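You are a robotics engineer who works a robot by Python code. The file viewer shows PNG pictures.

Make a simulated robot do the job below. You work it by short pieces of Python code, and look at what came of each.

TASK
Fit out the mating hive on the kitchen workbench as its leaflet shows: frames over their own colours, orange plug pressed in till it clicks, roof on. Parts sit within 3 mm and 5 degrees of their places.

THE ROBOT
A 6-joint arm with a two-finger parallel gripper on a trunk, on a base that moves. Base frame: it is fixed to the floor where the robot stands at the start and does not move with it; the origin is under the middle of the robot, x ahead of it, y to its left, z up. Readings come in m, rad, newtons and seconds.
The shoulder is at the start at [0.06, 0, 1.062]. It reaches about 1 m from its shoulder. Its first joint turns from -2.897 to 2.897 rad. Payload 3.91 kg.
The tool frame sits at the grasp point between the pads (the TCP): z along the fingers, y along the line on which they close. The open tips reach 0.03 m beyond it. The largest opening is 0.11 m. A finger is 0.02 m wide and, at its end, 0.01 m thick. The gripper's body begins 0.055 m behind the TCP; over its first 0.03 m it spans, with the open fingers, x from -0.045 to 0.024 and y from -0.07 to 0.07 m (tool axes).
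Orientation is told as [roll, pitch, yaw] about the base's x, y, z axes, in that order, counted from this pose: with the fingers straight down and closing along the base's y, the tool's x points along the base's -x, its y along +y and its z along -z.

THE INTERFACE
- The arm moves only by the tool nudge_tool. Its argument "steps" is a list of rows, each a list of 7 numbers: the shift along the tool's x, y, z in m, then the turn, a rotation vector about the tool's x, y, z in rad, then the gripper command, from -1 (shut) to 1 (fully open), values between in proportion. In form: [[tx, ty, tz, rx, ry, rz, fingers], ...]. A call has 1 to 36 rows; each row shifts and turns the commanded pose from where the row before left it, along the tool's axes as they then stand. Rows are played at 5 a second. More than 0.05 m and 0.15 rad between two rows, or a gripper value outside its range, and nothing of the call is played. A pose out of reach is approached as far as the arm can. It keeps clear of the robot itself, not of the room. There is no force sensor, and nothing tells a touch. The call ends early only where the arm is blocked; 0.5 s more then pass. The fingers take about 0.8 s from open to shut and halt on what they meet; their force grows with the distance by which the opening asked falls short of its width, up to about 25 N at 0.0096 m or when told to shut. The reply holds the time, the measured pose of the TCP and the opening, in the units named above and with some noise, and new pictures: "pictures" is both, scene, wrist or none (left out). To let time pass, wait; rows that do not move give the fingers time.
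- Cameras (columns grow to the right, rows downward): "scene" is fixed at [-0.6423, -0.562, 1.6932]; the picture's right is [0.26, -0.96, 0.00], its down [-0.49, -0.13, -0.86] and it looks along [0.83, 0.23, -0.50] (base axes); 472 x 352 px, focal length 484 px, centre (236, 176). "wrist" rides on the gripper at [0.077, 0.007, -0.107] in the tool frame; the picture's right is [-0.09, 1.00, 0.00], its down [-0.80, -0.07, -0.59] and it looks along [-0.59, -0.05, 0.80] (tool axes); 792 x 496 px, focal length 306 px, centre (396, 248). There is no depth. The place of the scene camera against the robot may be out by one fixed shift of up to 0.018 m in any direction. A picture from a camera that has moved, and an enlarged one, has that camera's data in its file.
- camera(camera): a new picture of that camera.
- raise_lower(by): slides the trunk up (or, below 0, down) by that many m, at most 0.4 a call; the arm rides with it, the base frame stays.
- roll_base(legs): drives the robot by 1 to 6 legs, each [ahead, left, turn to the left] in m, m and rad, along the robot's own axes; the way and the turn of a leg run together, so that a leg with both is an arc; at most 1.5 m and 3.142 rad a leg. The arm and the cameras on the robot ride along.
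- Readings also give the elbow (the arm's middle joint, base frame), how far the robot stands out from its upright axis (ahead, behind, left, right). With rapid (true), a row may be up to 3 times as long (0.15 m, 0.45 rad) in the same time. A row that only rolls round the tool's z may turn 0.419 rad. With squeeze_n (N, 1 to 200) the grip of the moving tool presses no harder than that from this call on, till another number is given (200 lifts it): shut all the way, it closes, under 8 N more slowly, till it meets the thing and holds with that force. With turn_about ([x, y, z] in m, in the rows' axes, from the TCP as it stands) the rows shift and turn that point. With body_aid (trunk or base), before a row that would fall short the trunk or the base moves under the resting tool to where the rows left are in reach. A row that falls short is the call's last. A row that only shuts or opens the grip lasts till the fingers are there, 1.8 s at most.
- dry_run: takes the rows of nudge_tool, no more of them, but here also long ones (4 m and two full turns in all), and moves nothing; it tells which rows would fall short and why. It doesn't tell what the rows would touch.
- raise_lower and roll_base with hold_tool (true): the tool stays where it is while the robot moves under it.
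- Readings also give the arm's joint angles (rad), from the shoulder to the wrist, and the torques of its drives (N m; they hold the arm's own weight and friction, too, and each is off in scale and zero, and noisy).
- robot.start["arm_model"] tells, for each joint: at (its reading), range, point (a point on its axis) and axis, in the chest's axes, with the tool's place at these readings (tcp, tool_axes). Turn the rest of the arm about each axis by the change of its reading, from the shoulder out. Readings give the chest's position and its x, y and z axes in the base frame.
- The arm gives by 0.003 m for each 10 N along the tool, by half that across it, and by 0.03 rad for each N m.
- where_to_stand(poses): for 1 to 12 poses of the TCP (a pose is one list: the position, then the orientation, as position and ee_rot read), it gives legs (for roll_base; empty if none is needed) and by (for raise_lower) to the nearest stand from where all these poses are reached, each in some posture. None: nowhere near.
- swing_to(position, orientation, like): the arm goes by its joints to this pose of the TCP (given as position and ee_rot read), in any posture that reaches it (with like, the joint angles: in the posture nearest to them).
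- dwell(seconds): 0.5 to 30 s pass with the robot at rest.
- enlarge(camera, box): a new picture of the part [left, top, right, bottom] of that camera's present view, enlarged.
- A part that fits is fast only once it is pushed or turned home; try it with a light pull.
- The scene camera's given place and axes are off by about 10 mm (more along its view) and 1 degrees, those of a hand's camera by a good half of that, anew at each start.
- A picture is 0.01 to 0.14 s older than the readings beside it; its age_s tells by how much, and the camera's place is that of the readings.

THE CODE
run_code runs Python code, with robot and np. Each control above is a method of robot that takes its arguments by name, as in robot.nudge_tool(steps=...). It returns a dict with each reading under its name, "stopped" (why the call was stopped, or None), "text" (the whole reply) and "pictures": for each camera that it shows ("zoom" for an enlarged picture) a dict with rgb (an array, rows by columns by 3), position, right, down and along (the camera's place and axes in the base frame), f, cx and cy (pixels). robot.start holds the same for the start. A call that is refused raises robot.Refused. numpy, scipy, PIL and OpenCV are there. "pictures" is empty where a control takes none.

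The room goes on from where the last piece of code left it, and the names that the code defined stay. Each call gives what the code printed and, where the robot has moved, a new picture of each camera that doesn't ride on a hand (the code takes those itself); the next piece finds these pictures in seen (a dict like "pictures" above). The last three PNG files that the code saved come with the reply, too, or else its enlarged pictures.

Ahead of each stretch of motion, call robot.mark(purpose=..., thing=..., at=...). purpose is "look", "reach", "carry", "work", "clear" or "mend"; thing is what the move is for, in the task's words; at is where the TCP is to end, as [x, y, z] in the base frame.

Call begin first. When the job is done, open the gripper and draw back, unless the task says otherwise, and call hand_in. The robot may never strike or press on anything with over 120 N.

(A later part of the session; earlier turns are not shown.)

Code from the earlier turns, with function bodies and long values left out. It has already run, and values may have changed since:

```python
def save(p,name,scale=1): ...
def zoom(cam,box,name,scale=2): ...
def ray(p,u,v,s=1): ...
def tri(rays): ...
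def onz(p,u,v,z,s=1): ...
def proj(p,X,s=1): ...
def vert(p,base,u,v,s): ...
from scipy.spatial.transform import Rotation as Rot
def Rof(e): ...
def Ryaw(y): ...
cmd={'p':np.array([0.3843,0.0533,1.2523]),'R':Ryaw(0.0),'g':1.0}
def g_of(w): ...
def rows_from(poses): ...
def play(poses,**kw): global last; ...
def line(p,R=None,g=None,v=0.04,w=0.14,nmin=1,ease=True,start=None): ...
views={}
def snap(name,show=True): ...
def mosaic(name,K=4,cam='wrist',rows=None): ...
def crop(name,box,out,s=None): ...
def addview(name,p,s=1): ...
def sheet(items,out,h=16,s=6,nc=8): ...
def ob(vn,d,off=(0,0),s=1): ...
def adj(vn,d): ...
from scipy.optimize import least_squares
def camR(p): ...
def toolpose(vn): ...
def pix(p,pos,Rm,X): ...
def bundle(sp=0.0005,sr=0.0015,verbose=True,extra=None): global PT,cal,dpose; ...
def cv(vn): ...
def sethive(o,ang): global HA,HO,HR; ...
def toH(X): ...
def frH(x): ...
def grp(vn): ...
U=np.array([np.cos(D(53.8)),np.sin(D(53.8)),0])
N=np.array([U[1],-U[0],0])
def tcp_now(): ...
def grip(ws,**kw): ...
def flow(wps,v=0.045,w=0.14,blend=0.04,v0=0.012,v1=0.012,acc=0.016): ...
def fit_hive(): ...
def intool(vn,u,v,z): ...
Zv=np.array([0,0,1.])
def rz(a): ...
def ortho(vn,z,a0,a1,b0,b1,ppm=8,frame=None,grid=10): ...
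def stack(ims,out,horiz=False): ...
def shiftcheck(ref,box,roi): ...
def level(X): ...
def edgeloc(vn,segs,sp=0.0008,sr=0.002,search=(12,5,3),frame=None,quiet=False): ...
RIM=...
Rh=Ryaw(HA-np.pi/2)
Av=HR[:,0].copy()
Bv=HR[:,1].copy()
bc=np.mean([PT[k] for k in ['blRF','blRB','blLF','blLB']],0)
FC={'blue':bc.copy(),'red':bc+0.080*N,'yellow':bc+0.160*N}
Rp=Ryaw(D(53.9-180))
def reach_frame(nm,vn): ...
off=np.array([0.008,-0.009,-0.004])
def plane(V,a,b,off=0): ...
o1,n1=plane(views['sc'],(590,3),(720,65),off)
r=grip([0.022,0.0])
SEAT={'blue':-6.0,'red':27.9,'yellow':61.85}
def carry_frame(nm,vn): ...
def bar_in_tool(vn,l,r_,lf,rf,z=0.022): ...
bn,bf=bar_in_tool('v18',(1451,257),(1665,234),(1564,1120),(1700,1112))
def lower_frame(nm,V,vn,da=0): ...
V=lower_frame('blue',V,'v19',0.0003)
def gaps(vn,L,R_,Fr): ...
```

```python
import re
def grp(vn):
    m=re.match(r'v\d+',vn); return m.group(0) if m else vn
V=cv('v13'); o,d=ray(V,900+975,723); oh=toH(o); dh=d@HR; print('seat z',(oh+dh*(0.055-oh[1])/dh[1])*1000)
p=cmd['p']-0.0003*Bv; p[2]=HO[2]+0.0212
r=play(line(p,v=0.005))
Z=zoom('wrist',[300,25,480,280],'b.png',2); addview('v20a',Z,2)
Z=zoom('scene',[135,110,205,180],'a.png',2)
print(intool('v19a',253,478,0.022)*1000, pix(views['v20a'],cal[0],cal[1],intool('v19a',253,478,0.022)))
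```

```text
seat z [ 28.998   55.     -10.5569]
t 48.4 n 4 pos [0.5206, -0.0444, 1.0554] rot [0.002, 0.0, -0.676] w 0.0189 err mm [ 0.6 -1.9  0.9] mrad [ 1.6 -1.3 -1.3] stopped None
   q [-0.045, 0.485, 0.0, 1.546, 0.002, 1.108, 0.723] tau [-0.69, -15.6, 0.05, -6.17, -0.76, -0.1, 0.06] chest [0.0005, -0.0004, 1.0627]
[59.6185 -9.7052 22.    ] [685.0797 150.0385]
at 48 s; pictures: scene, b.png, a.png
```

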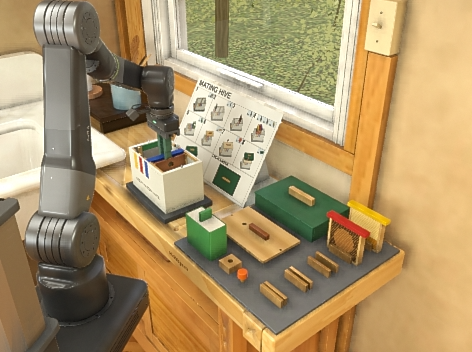

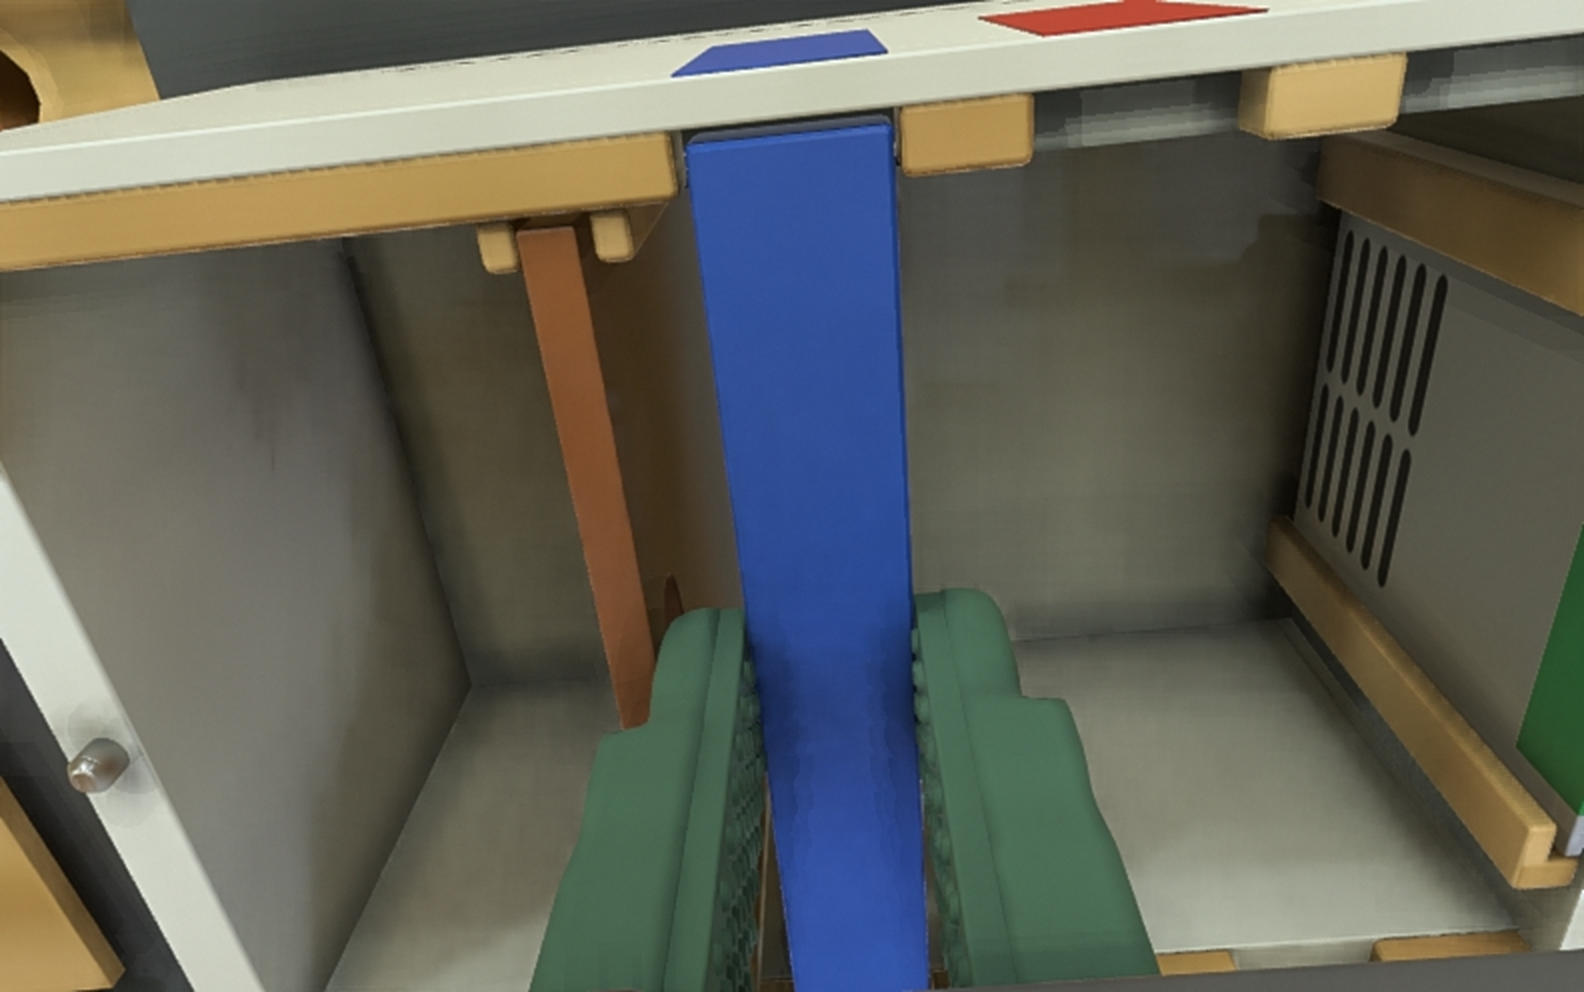

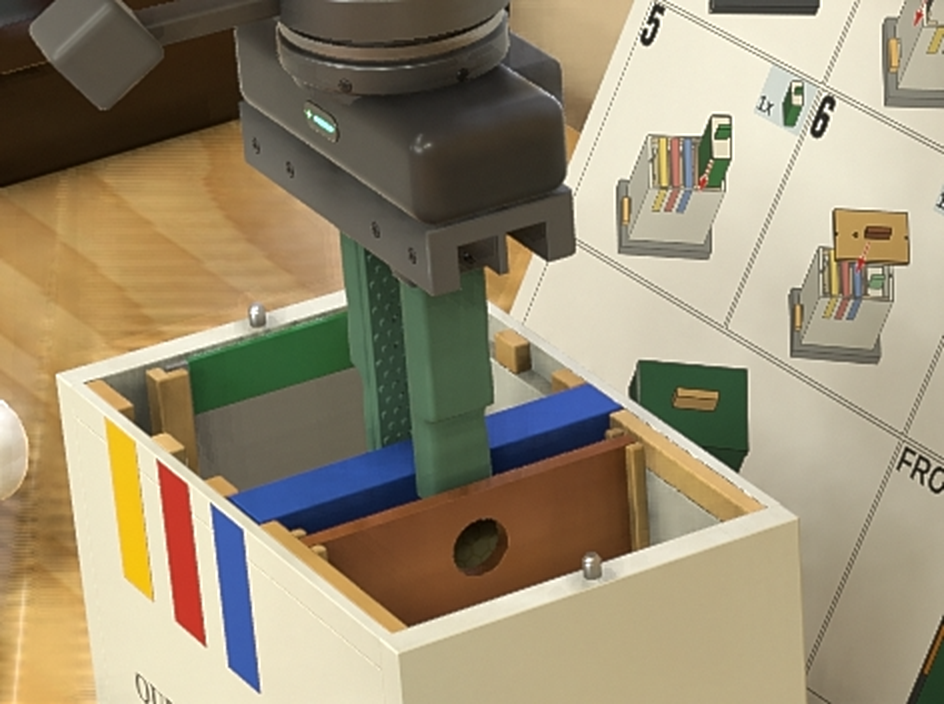

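```python
def release_frame(nm):
    robot.mark(purpose='clear',thing=nm+' frame',at=[float(cmd['p'][0]),float(cmd['p'][1]),1.10])
    r=grip([0.0228]); return r
r=release_frame('blue')
FC['red']=bc+0.0805*N-0.0004*U; FC['yellow']=bc+0.161*N-0.0005*U
if r['gripper_width']>0.021: r=reach_frame('red','v21')
Z=zoom('scene',[135,110,205,180],'b.png',2)
```

```text
t 49.2 n 1 pos [0.5203, -0.0437, 1.056] rot [0.002, 0.002, -0.676] w 0.023 err mm [ 0.3 -1.2  1.5] mrad [ 2.8  0.3 -1.3] stopped None
   q [-0.045, 0.485, 0.0, 1.546, 0.003, 1.108, 0.721] tau [0.0, -15.25, -0.07, -7.07, -0.93, 0.17, 0.05] chest [0.0005, -0.0004, 1.0627]
t 54.2 n 19 pos [0.3654, -0.5861, 1.0197] rot [0.0, 0.003, -2.196] w 0.036 err mm [ 0.2 -2.5  0.8] mrad [ 2.4 -1.8  4.9] stopped None
   q [0.99, 0.932, 0.0, 0.873, 0.002, 1.335, 1.204] tau [-0.16, -25.31, 0.08, -7.94, -0.88, 0.14, 0.02] chest [0.0013, -0.0014, 1.0626]
at 54 s; pictures: scene, a.png, b.png
```

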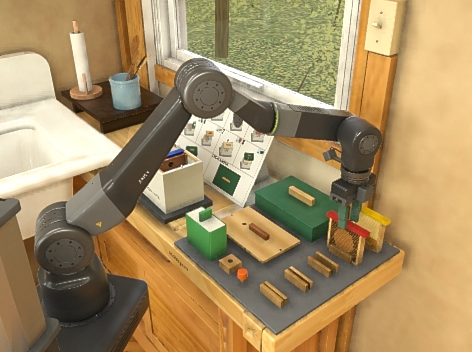

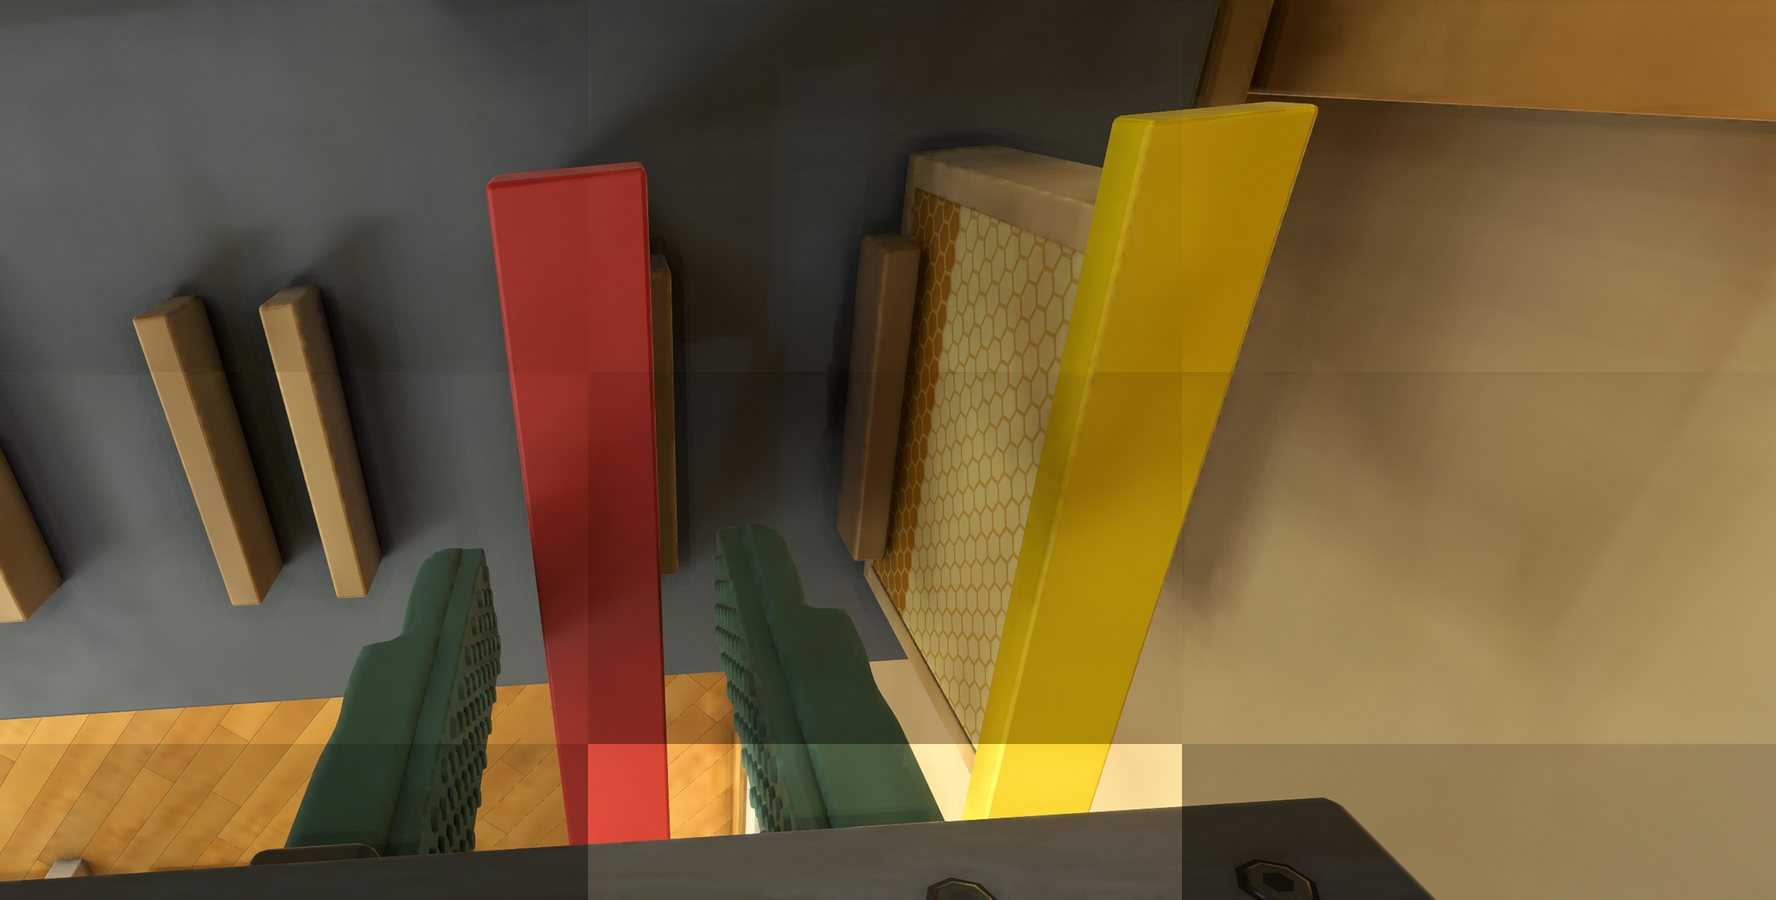

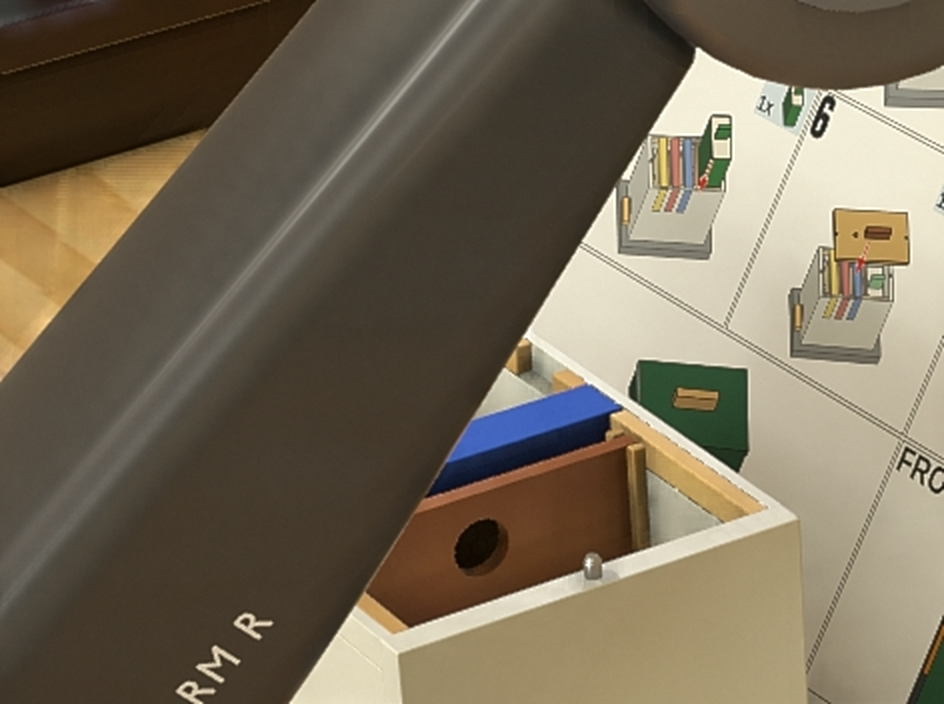

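```python
def hray(V,u,v,off=0):
    o,d=ray(V,u,v); d=d*[1,1,0]; return (o+off)*[1,1,0],d/np.linalg.norm(d)
r21=[hray(cv('v21'),800+u/.75,v/.75) for u,v in [(1400,100),(1776,120)]]
r17=[hray(cv('v17'),800+u/.75,v/.75) for u,v in [(1776,55)]]
def tri2(rs):
    A=np.zeros((2,2));b=np.zeros(2)
    for o,d in rs:
        M=np.eye(2)-np.outer(d[:2],d[:2]);A+=M;b+=M@o[:2]
    return np.r_[np.linalg.solve(A,b),0]
for q in [(870,135),(800,690),(907,130),(798,120),(740,560)]:
    X=tri2(r21+[hray(views['sw'],*q,off)]); print(q,X,(X-FC['yellow'])@np.c_[U,N])
X=tri2(r21+r17); print('wrist only',(X-FC['yellow'])@np.c_[U,N])
V=cv('v21'); print('mat edge',(onz(V,800+1197/.75,100/.75,0.8962)-FC['yellow'])@np.c_[U,N],'bench edge',(onz(V,800+1250/.75,90/.75,0.891)-FC['yellow'])@np.c_[U,N])
print('yellow',[ (onz(V,800+u/.75,v/.75,0.9969)-FC['yellow'])@np.c_[U,N] for u,v in [(1152,120),(1318,104)]])
Z=zoom('scene',[300,0,440,260],'c.png',2.5); addview('sw2',Z,2.5)
Z=zoom('scene',[340,0,420,70],'b.png',2); addview('sw3',Z,2)
```

```text
(870, 135) [ 0.5053 -0.617   0.    ] [0.0558 0.0522]
(800, 690) [ 0.5199 -0.6308  0.    ] [0.0533 0.0722]
(907, 130) [ 0.5294 -0.6397  0.    ] [0.0517 0.0851]
(798, 120) [ 0.4581 -0.5726  0.    ] [ 0.0638 -0.012 ]
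(740, 560) [ 0.4601 -0.5745  0.    ] [ 0.0635 -0.0093]
wrist only [0.0494 0.1035]
mat edge [0.0545 0.0484] bench edge [0.055  0.0618]
yellow [array([ 0.0605, -0.0105]), array([0.0605, 0.0084])]
at 54 s; pictures: c.png, b.png
```

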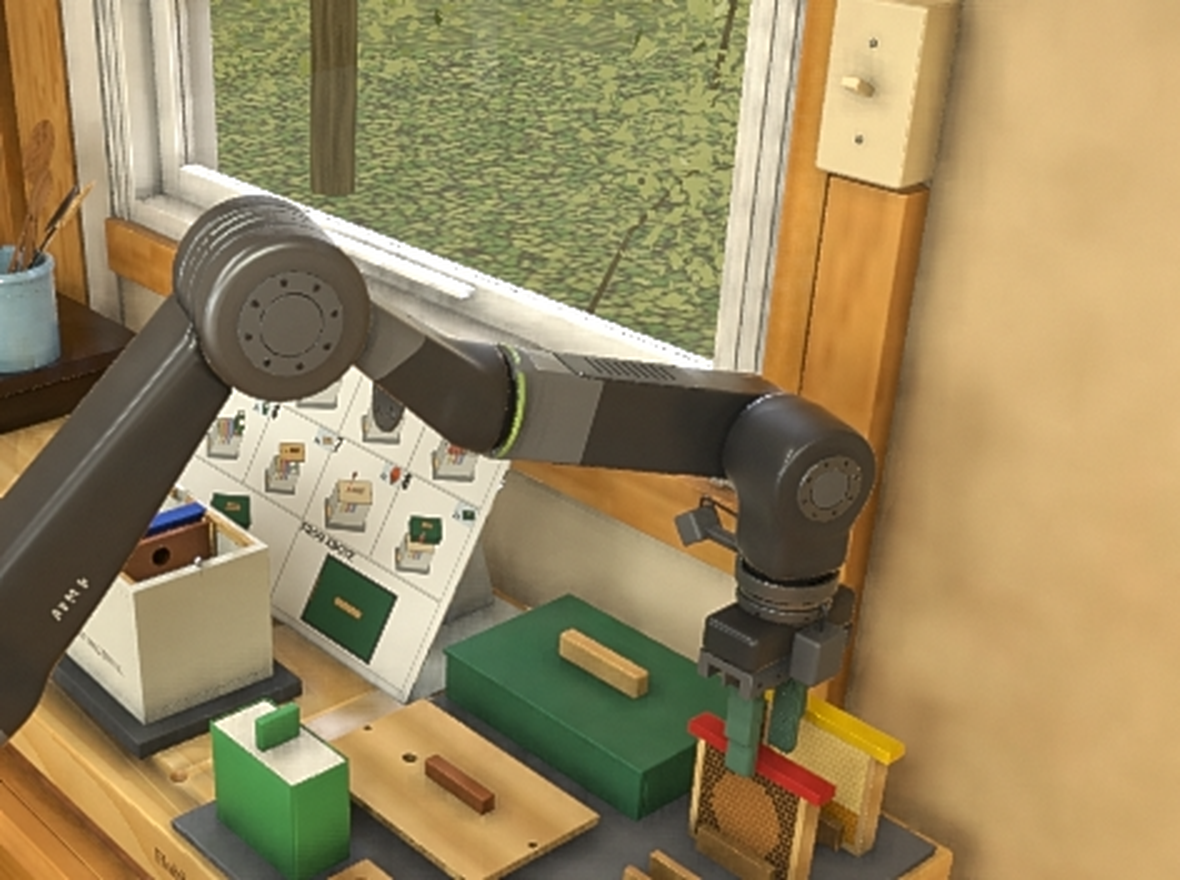

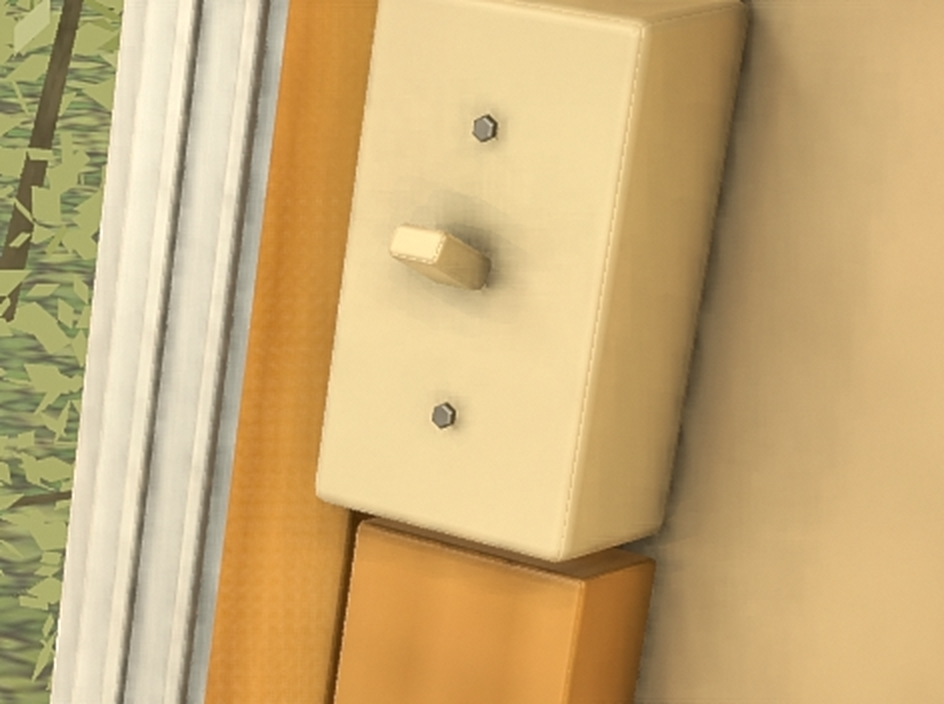

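```python
# calibrate the scene camera on measured points
sobs=[('sh',(228,169),'FLt'),('sh',(526,411),'FRt'),('sh',(874,295),'BRt'),('sh',(402,109),'pinL'),('sh',(695,327),'pinR'),('sb',(622,248),'cbh'),('sb',(531,184),'cbpL'),('sb',(889,438),'cbpR'),('sb',(655,121),'cbBL'),('se',(525,48),'dLF'),('se',(888,292),'dRF'),('se',(902,283),'dRB'),('sf',(524,526),'blRF'),('sf',(576,495),'blRB'),('sf',(150,292),'blLF'),('sf',(203,263),'blLB'),('sf',(740,395),'rdRF'),('sf',(789,366),'rdRB'),('sp',(437,461),'blkFR'),('sp',(683,327),'blkBR')]
def sv(p,d=None):
    d=sd if d is None else d
    p=dict(views[p] if isinstance(p,str) else p); Rm=Rot.from_rotvec(d[3:]).as_matrix()@camR(p)
    p.update(position=np.array(p['position'])+d[:3],right=Rm[:,0],down=Rm[:,1],along=Rm[:,2]); return p
def sres(d): return np.concatenate([(proj(sv(v,d),PT[k])-uv)/views[v]['f']*1400/0.5 for v,uv,k in sobs]+[d[:3]/0.015,d[3:]/0.02])
s=least_squares(sres,np.zeros(6),x_scale=0.01); sd=s.x; print(sd,np.abs(sres(sd)).max()*0.5,'mm max')
Y=FC['yellow']; UN=np.c_[U,N]
for nm,vn,q in [('post front edge','sw3',(582,584)),('post front edge','sw3',(568,700)),('post front edge','sc',(823,240)),('post front edge','sc',(848,30)),('post back','sw3',(655,562))]:
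    X=tri2(r21+[hray(sv(vn),*q)]); print(nm,(X-Y)@UN)
def onN(V,u,v,n):
    o,d=ray(V,u,v); X=o+d*(n-(o-Y)@N)/(d@N); return np.r_[(X-Y)@UN,X[2]]
for n in (0.06,0.07): print('post top',onN(sv('sw3'),582,584,n),onN(sv('sw3'),360,522,n))
for n in (0.04,0.05,0.06): print('box',onN(sv('sw3'),563,558,n),onN(sv('sw3'),317,496,n),onN(sv('sw3'),415,245,n-0.02))
V=sv('sw2'); t=cmd['p']
for z in (0.055,0.085,0.205,0.25): print(z,proj(V,t+[0,0,z]))
print(V['f'],(t+[0,0,.2]-V['position'])@V['along'])
Z=zoom('scene',[315,110,395,225],'a.png',2.5); addview('sw4',Z,2.5); print(proj(sv('sw4'),t+[0,0,.205]))
```

```text
[-0.0032 -0.0019 -0.0039 -0.0007 -0.0043 -0.0085] 1.188636814041709 mm max
post front edge [0.0536 0.0698]
post front edge [0.0534 0.0715]
post front edge [0.0529 0.0757]
post front edge [0.0537 0.0695]
post back [0.0507 0.0935]
post top [0.0473 0.06   1.3691] [0.1096 0.06   1.3697]
post top [0.0538 0.07   1.3658] [0.1168 0.07   1.3664]
box [0.0402 0.04   1.3802] [0.1083 0.04   1.3796] [0.0769 0.02   1.4452]
box [0.0467 0.05   1.377 ] [0.1155 0.05   1.3763] [0.084  0.03   1.4425]
box [0.0533 0.06   1.3737] [0.1228 0.06   1.3731] [0.091  0.04   1.4399]
0.055 [773.9376 662.9614]
0.085 [779.2037 626.3831]
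0.205 [801.7376 469.8599]
0.25 [810.8504 406.5619]
1636.75 1.0774196761062662
[630.1091 220.3965]
at 54 s; pictures: a.png
```

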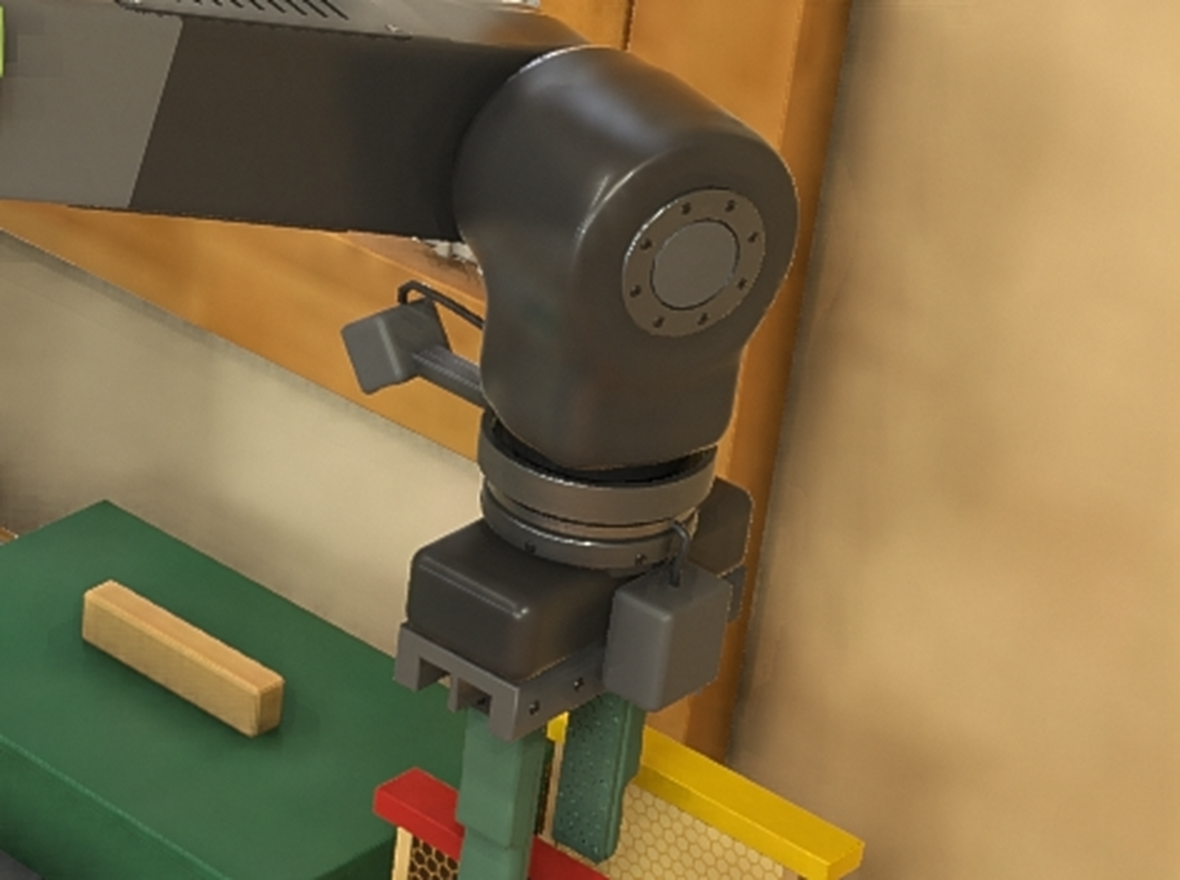

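```python
r=grip([0.022,0.0])
if 0.015<r['gripper_width']<0.022: V=carry_frame('red','v22')
Z=zoom('wrist',[345,25,435,85],'b.png',1.5); addview('v22a',Z,1.5)
```

```text
t 55.1 n 2 pos [0.3658, -0.5857, 1.02] rot [-0.002, 0.0, -2.2] w 0.0195 err mm [ 0.6 -2.1  1.1] mrad [1.2 1.6 0.9] stopped None
   q [0.99, 0.932, 0.0, 0.871, 0.002, 1.339, 1.211] tau [0.35, -25.43, -0.05, -7.65, -1.03, 0.0, 0.01] chest [0.0013, -0.0014, 1.0626]
t 60.2 n 20 pos [0.5426, -0.0181, 1.1689] rot [0.001, 0.002, -0.678] w 0.0195 err mm [ 1.  -0.6  0.9] mrad [ 2.   0.9 -3.3] stopped None
   q [-0.096, 0.415, 0.0, 1.299, 0.002, 1.429, 0.775] tau [0.49, -16.41, -0.23, -8.13, -1.0, -0.04, -0.02] chest [0.0006, 0.0002, 1.0611]
edges 250 inl 228 med 0.28 dpose [ 0.6 -0.2  0.7  2.7  0.3  0.3] tcp [ 27.4427   1.0506 136.3059] rot [ 2.7298  4.1325 -3.4818]
at 60 s; pictures: scene, a.png, b.png
```

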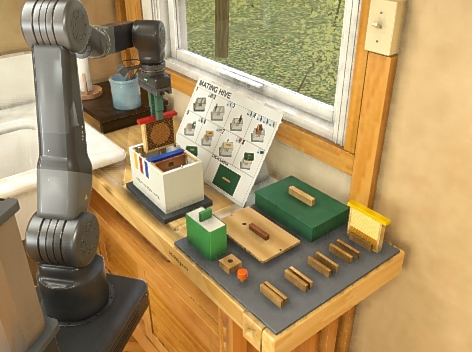

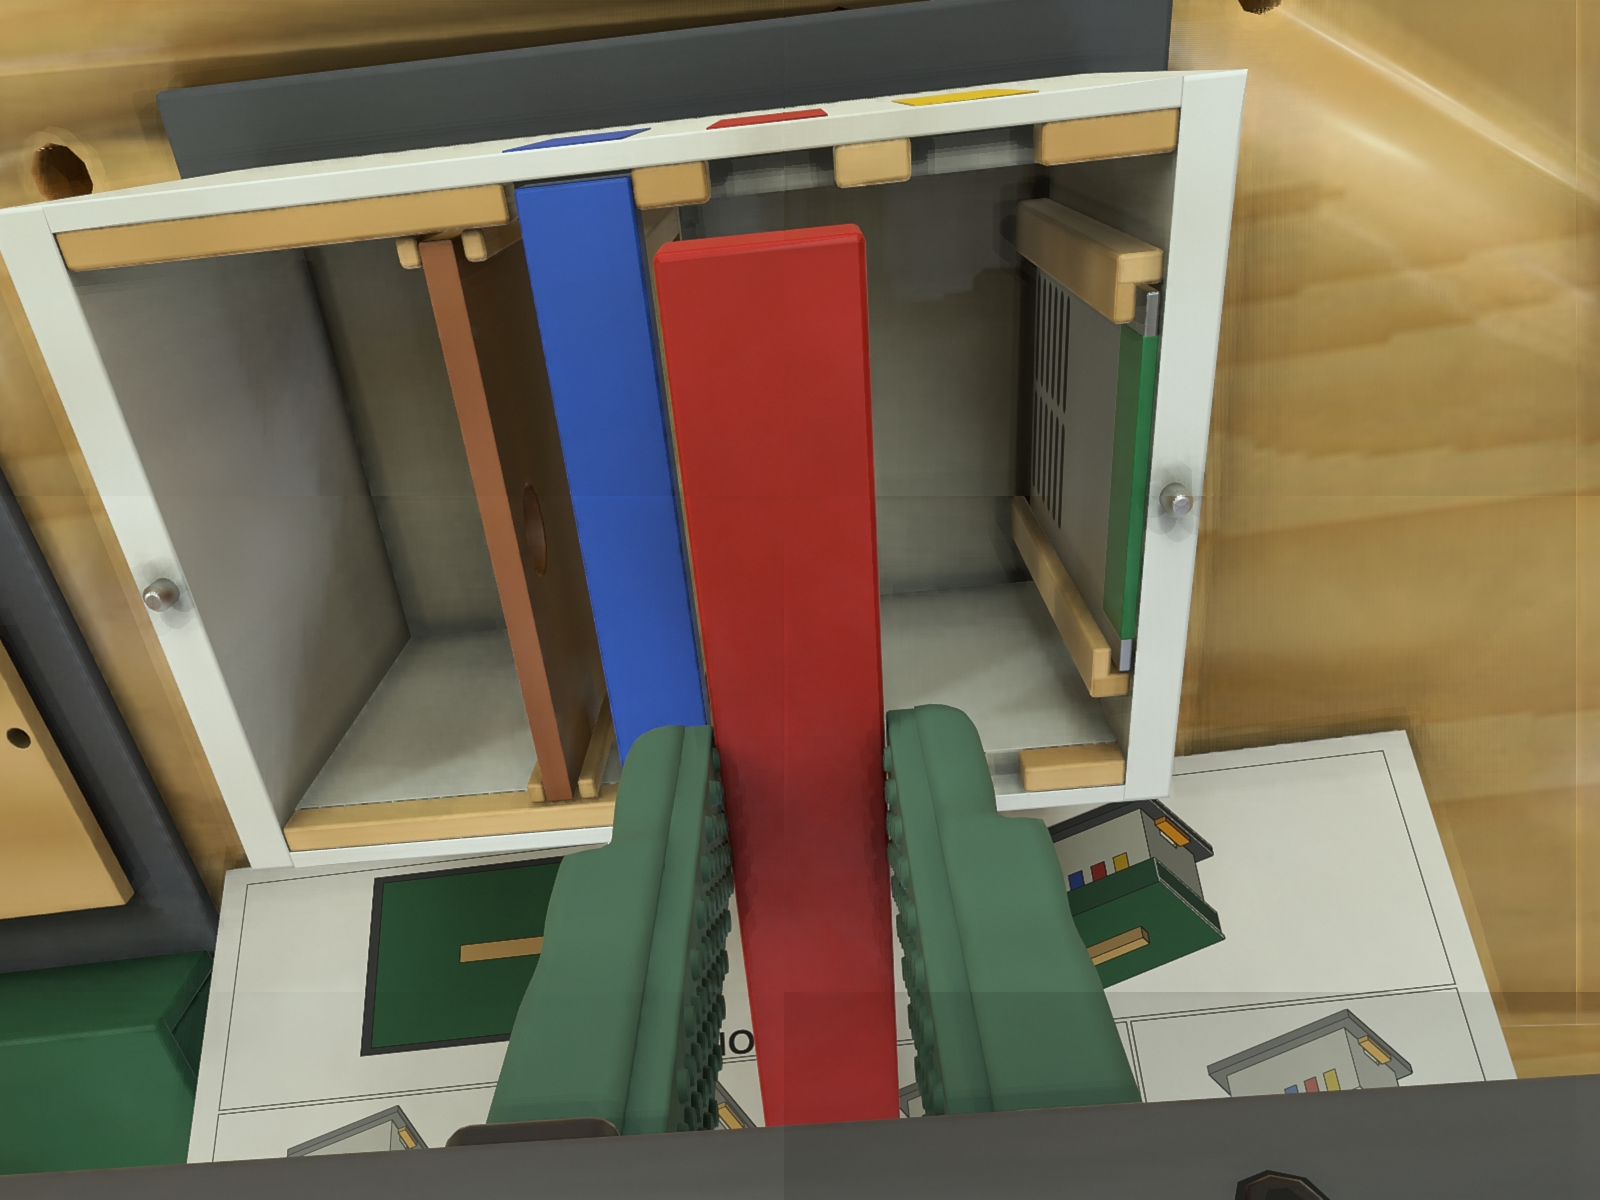

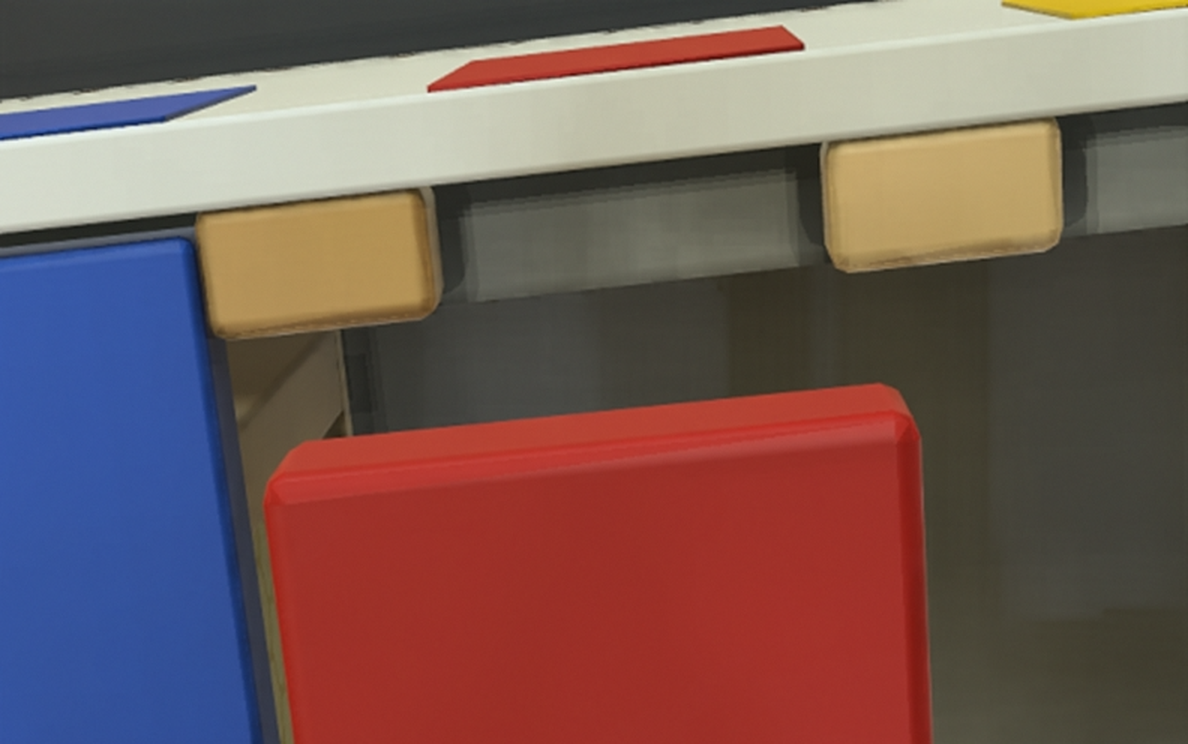

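```python
def bar2(vn,l,r_,w=0.01955):
    a,b=intool(vn,*l,0.022),intool(vn,*r_,0.022); k=w/np.linalg.norm(a-b); z=cal[0][2]+(0.022-cal[0][2])*k
    n=(intool(vn,*l,z)+intool(vn,*r_,z))/2; f=n*[1,-1,1]-[0.12,0,0]; print('near',n*1000,'far',f*1000); return n,f
bn,bf=bar2('v22a',(263,493),(921,420))
def lower_frame(nm,V,vn,da=0):
    c=toH(V['tp']+V['tR']@((bn+bf)/2)); e=np.array([SEAT[nm]/1000+da,0])-c[:2]; print('corr',e*1000)
    p=cmd['p']+e[0]*Av+e[1]*Bv; p[2]=HO[2]+0.014+bn[2]
    r=play(flow([(p,None,None)],v=0.025,v0=0.008,v1=0.005,acc=0.009))
    Z=zoom('wrist',[345,25,435,85],'b.png',1.5); addview(vn+'a',Z,1.5)
lower_frame('red',V,'v23')
```

```text
near [59.1869  0.2017 23.0173] far [-60.8131  -0.2017  23.0173]
corr [ 0.4702 -1.7501]
t 62.0 n 7 pos [0.5406, -0.0174, 1.0717] rot [0.001, 0.002, -0.678] w 0.0195 err mm [ 0.  -1.3  1.3] mrad [ 2.   0.9 -3.3] stopped None
   q [-0.101, 0.503, 0.0, 1.466, 0.002, 1.175, 0.778] tau [0.2, -16.67, 0.08, -7.55, -0.92, -0.03, -0.05] chest [0.0007, 0.0003, 1.0611]
at 62 s; pictures: scene, b.png
```

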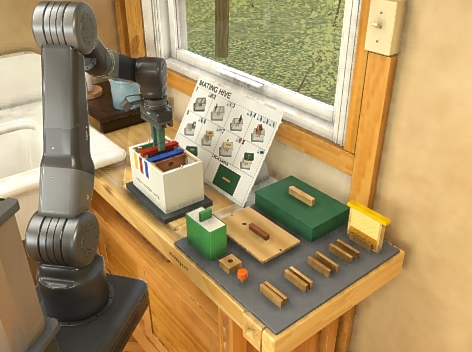

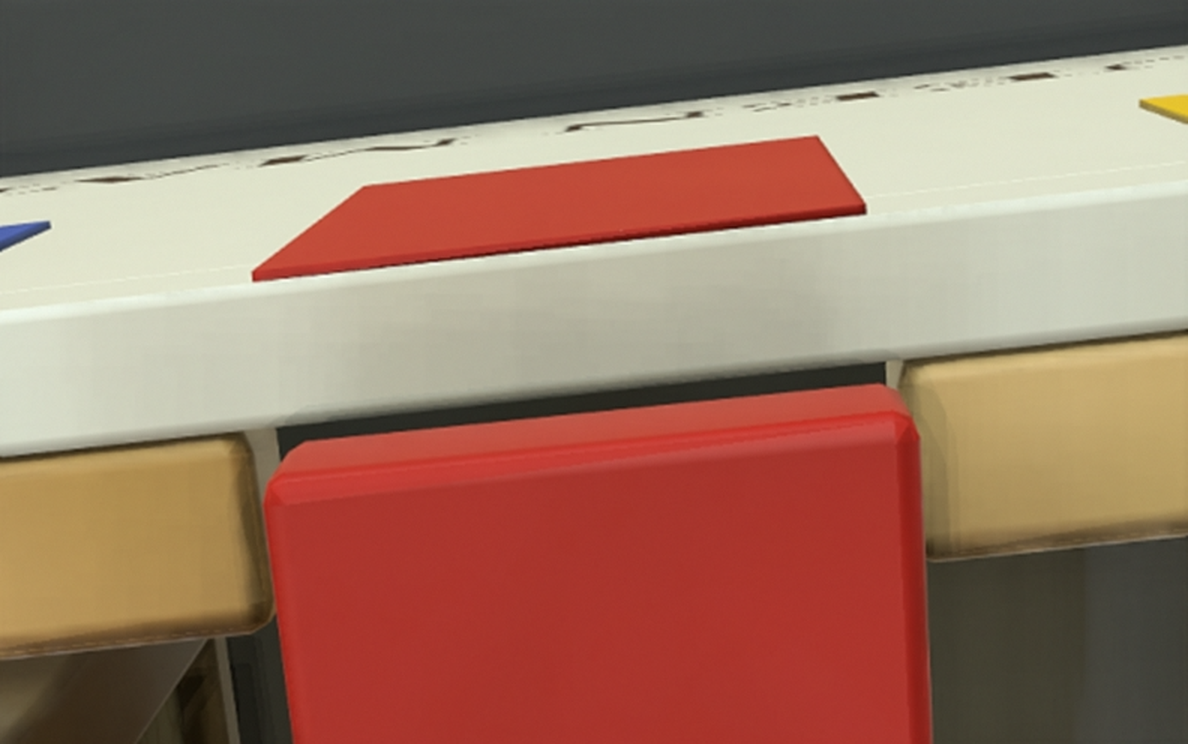

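```python
gaps('v23a',(255,490),(900,385),(600,393))
```

```text
seat [ 15.8486 -59.6833  -1.    ] [ 37.442 -60.702  -1.   ] front [ 27.6193 -61.4571   0.    ] bar near [ 27.5584 -61.125   15.1974] far [26.7312 58.8722 14.789 ]
need a -0.913111827887576  need b 0.6678775533013237  far-near a -0.8271930298862635
at 62 s; pictures: none, as the robot has not moved
```

```python
def seat_frame(da,db,dyaw=0):
    p1=cmd['p']+da*Av+db*Bv-0.002*Zv; R1=rz(dyaw)@cmd['R']; p2=p1.copy(); p2[2]=HO[2]-0.001+bn[2]
    P=[(p1,R1,-1)]; P+=line(p2,v=0.005,start=P[-1])
    r=play(P)
    Z=zoom('wrist',[300,25,480,280],'b.png',1.5); addview('tmp',Z,1.5); print(pix(views['tmp'],cal[0],cal[1],bn+[0,-0.00977,0]))
    Z=zoom('scene',[125,110,195,180],'a.png',2)
seat_frame(-0.0005,0.0006,0.003)
```

```text
t 63.2 n 5 pos [0.5411, -0.0163, 1.0579] rot [0.0, 0.003, -0.668] w 0.0195 err mm [0.4 0.5 2.5] mrad [1.9 2.4 3.7] stopped None
   q [-0.098, 0.522, 0.0, 1.484, 0.002, 1.14, 0.766] tau [0.87, -15.56, 0.06, -5.76, -0.87, -0.19, 0.04] chest [0.0005, 0.0003, 1.0612]
[516.1161 115.4157]
at 63 s; pictures: scene, b.png, a.png
```

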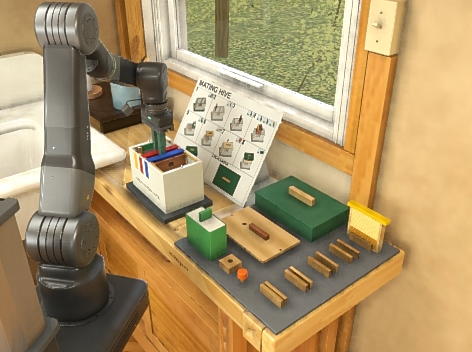

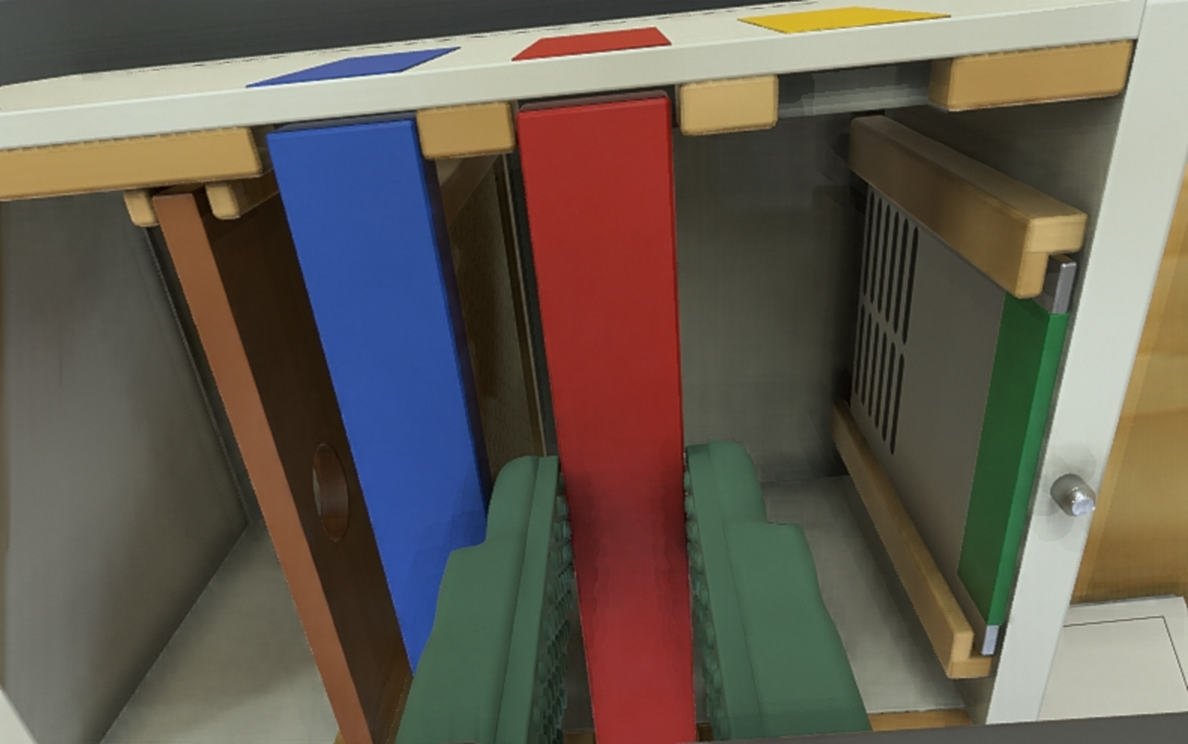

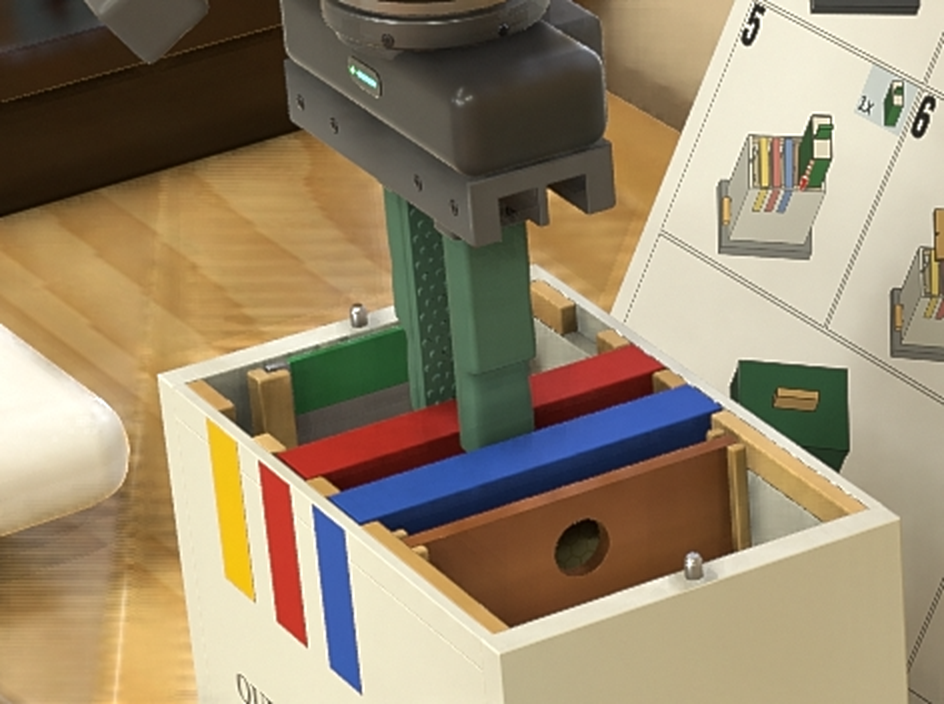

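```python
r=release_frame('red')
gp=FC['yellow']+[0,0,0.022]-0.0007*N
robot.mark(purpose='reach',thing='yellow frame',at=[float(x) for x in gp])
P=flow([(np.r_[cmd['p'][:2],1.115],None,None),(np.r_[(gp-0.055*N)[:2],1.10],Rp,g_of(0.036)),(np.r_[gp[:2],1.062],None,None),(gp,None,None)],blend=0.03,v0=0.010,v1=0.006,acc=0.011)
print(np.array([np.r_[(p-Y)@UN,p[2]] for p,_,_ in P[-9:]])); print(robot.dry_run(steps=rows_from(P))['text'])
if r['gripper_width']>0.021:
    r=play(P); m=mosaic('v24'); crop('v24',(800,0,3168,1200),'a.png',0.6)
```

```text
t 64.1 n 1 pos [0.5402, -0.0183, 1.0546] rot [0.0, 0.006, -0.669] w 0.0224 err mm [-0.5 -1.5 -0.8] mrad [3.7 4.7 2.7] stopped None
   q [-0.098, 0.522, 0.0, 1.487, 0.003, 1.134, 0.764] tau [-0.28, -17.01, 0.04, -6.61, -0.95, 0.12, 0.02] chest [0.0006, 0.0002, 1.0611]
[[ 0.1492 -0.1137  1.104 ]
 [ 0.109  -0.098   1.1029]
 [ 0.0688 -0.0824  1.1018]
 [ 0.0286 -0.0668  1.1008]
 [ 0.0009 -0.0394  1.0885]
 [ 0.     -0.0102  1.0655]
 [-0.     -0.0007  1.0409]
 [-0.     -0.0007  1.0246]
 [-0.     -0.0007  1.0189]]
every row is in reach
t 69.2 n 21 pos [0.4308, -0.631, 1.0209] rot [-0.001, -0.004, -2.198] w 0.0363 err mm [ 1.2 -0.2  2. ] mrad [-2.6  3.2  2.9] stopped None
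   q [0.949, 1.133, 0.0, 0.475, -0.003, 1.531, 1.248] tau [-0.05, -29.25, 0.0, -7.97, -0.93, -0.02, 0.02] chest [0.001, -0.0016, 1.0618]
at 69 s; pictures: scene, a.png
```

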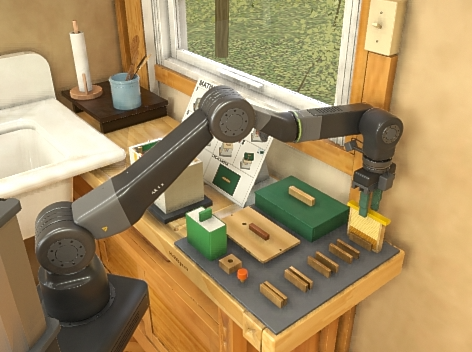

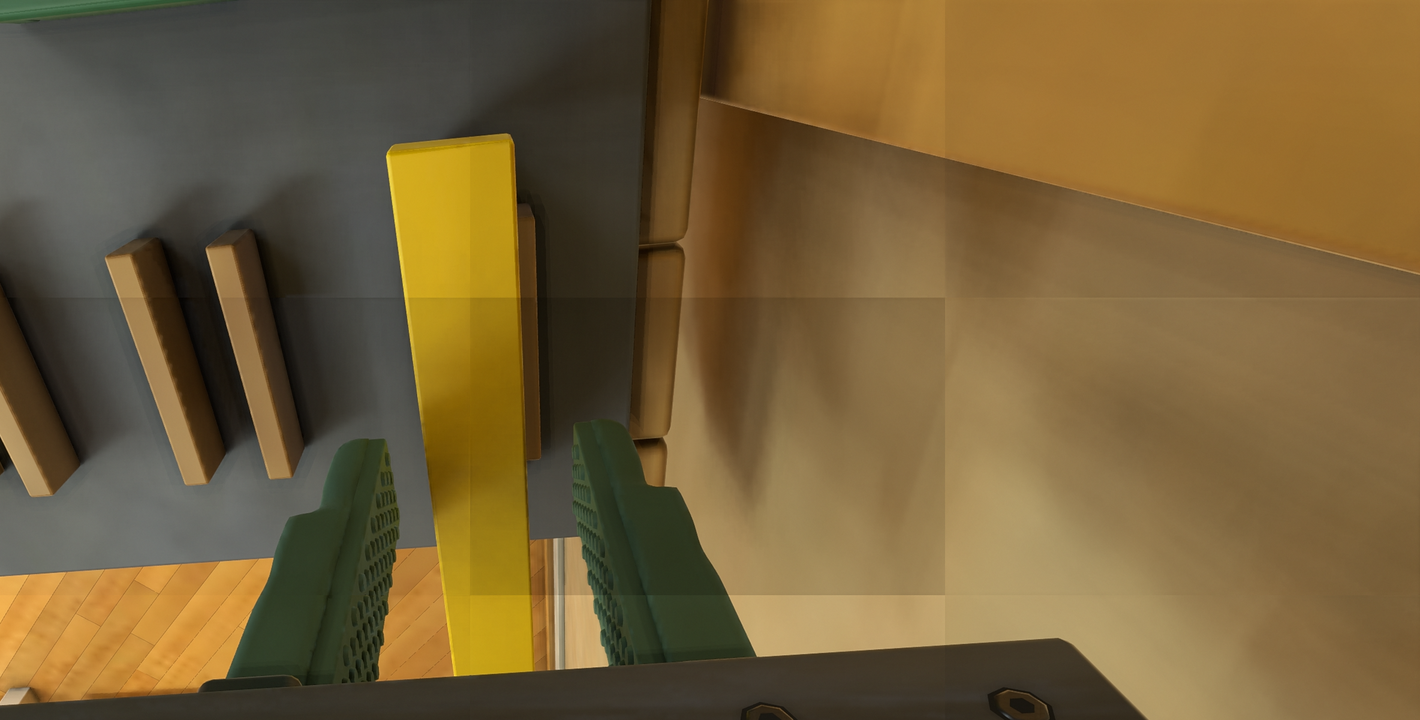

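```python
r=grip([0.022,0.0])
nm='yellow'; tgt=frH([SEAT[nm]/1000,0,0]); hov=np.r_[tgt[:2],HO[2]+0.012+0.1237]
P=flow([(np.r_[cmd['p'][:2],1.085],None,None),(np.r_[(cmd['p']-0.07*N)[:2],1.16],None,None),(np.r_[tgt[:2]-0.02*U[:2],1.20],Rh,None),(hov,None,None)],blend=0.03,v0=0.008,v1=0.006,acc=0.012)
print(np.array([np.r_[(p-Y)@UN,p[2]] for p,_,_ in P[:9]])); dr=robot.dry_run(steps=rows_from(P))['text']; print(dr)
if 0.015<r['gripper_width']<0.022 and 'every row' in dr:
    robot.mark(purpose='carry',thing='yellow frame',at=[float(tgt[0]),float(tgt[1]),float(HO[2]+0.022)])
    r=play(P); m=mosaic('v25'); crop('v25',(500,0,2100,1200),'a.png'); V=edgeloc('v25',RIM)
    Z=zoom('wrist',[345,25,435,85],'b.png',1.5); addview('v25a',Z,1.5)
```

```text
t 70.2 n 2 pos [0.431, -0.631, 1.0207] rot [-0.002, -0.004, -2.198] w 0.0196 err mm [ 1.4 -0.2  1.8] mrad [-2.1  4.   2.9] stopped None
   q [0.949, 1.133, 0.0, 0.473, -0.003, 1.532, 1.25] tau [-0.57, -29.2, -0.03, -7.75, -0.73, 0.09, 0.01] chest [0.001, -0.0018, 1.0618]
[[-0.     -0.0007  1.0266]
 [-0.     -0.0007  1.0459]
 [ 0.     -0.0036  1.0765]
 [-0.     -0.0259  1.112 ]
 [ 0.0005 -0.0556  1.1437]
 [ 0.0274 -0.0802  1.1619]
 [ 0.0683 -0.0945  1.1648]
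 [ 0.1092 -0.1088  1.1676]
 [ 0.1501 -0.123   1.1704]]
every row is in reach
t 75.7 n 22 pos [0.5627, 0.009, 1.1703] rot [0.002, 0.001, -0.676] w 0.0196 err mm [-0.1  0.   1.3] mrad [ 2.2 -0.5 -1.3] stopped None
   q [-0.147, 0.459, 0.0, 1.237, 0.002, 1.445, 0.82] tau [0.27, -16.49, 0.1, -8.84, -1.07, 0.05, -0.03] chest [0.0021, 0.0013, 1.0615]
edges 249 inl 227 med 0.26 dpose [-0.4  0.6 -0.4  1.4  0.3 -0.7] tcp [ 60.8401   0.3294 136.9571] rot [ 3.8831  0.9558 -0.185 ]
at 76 s; pictures: scene, a.png, b.png
```

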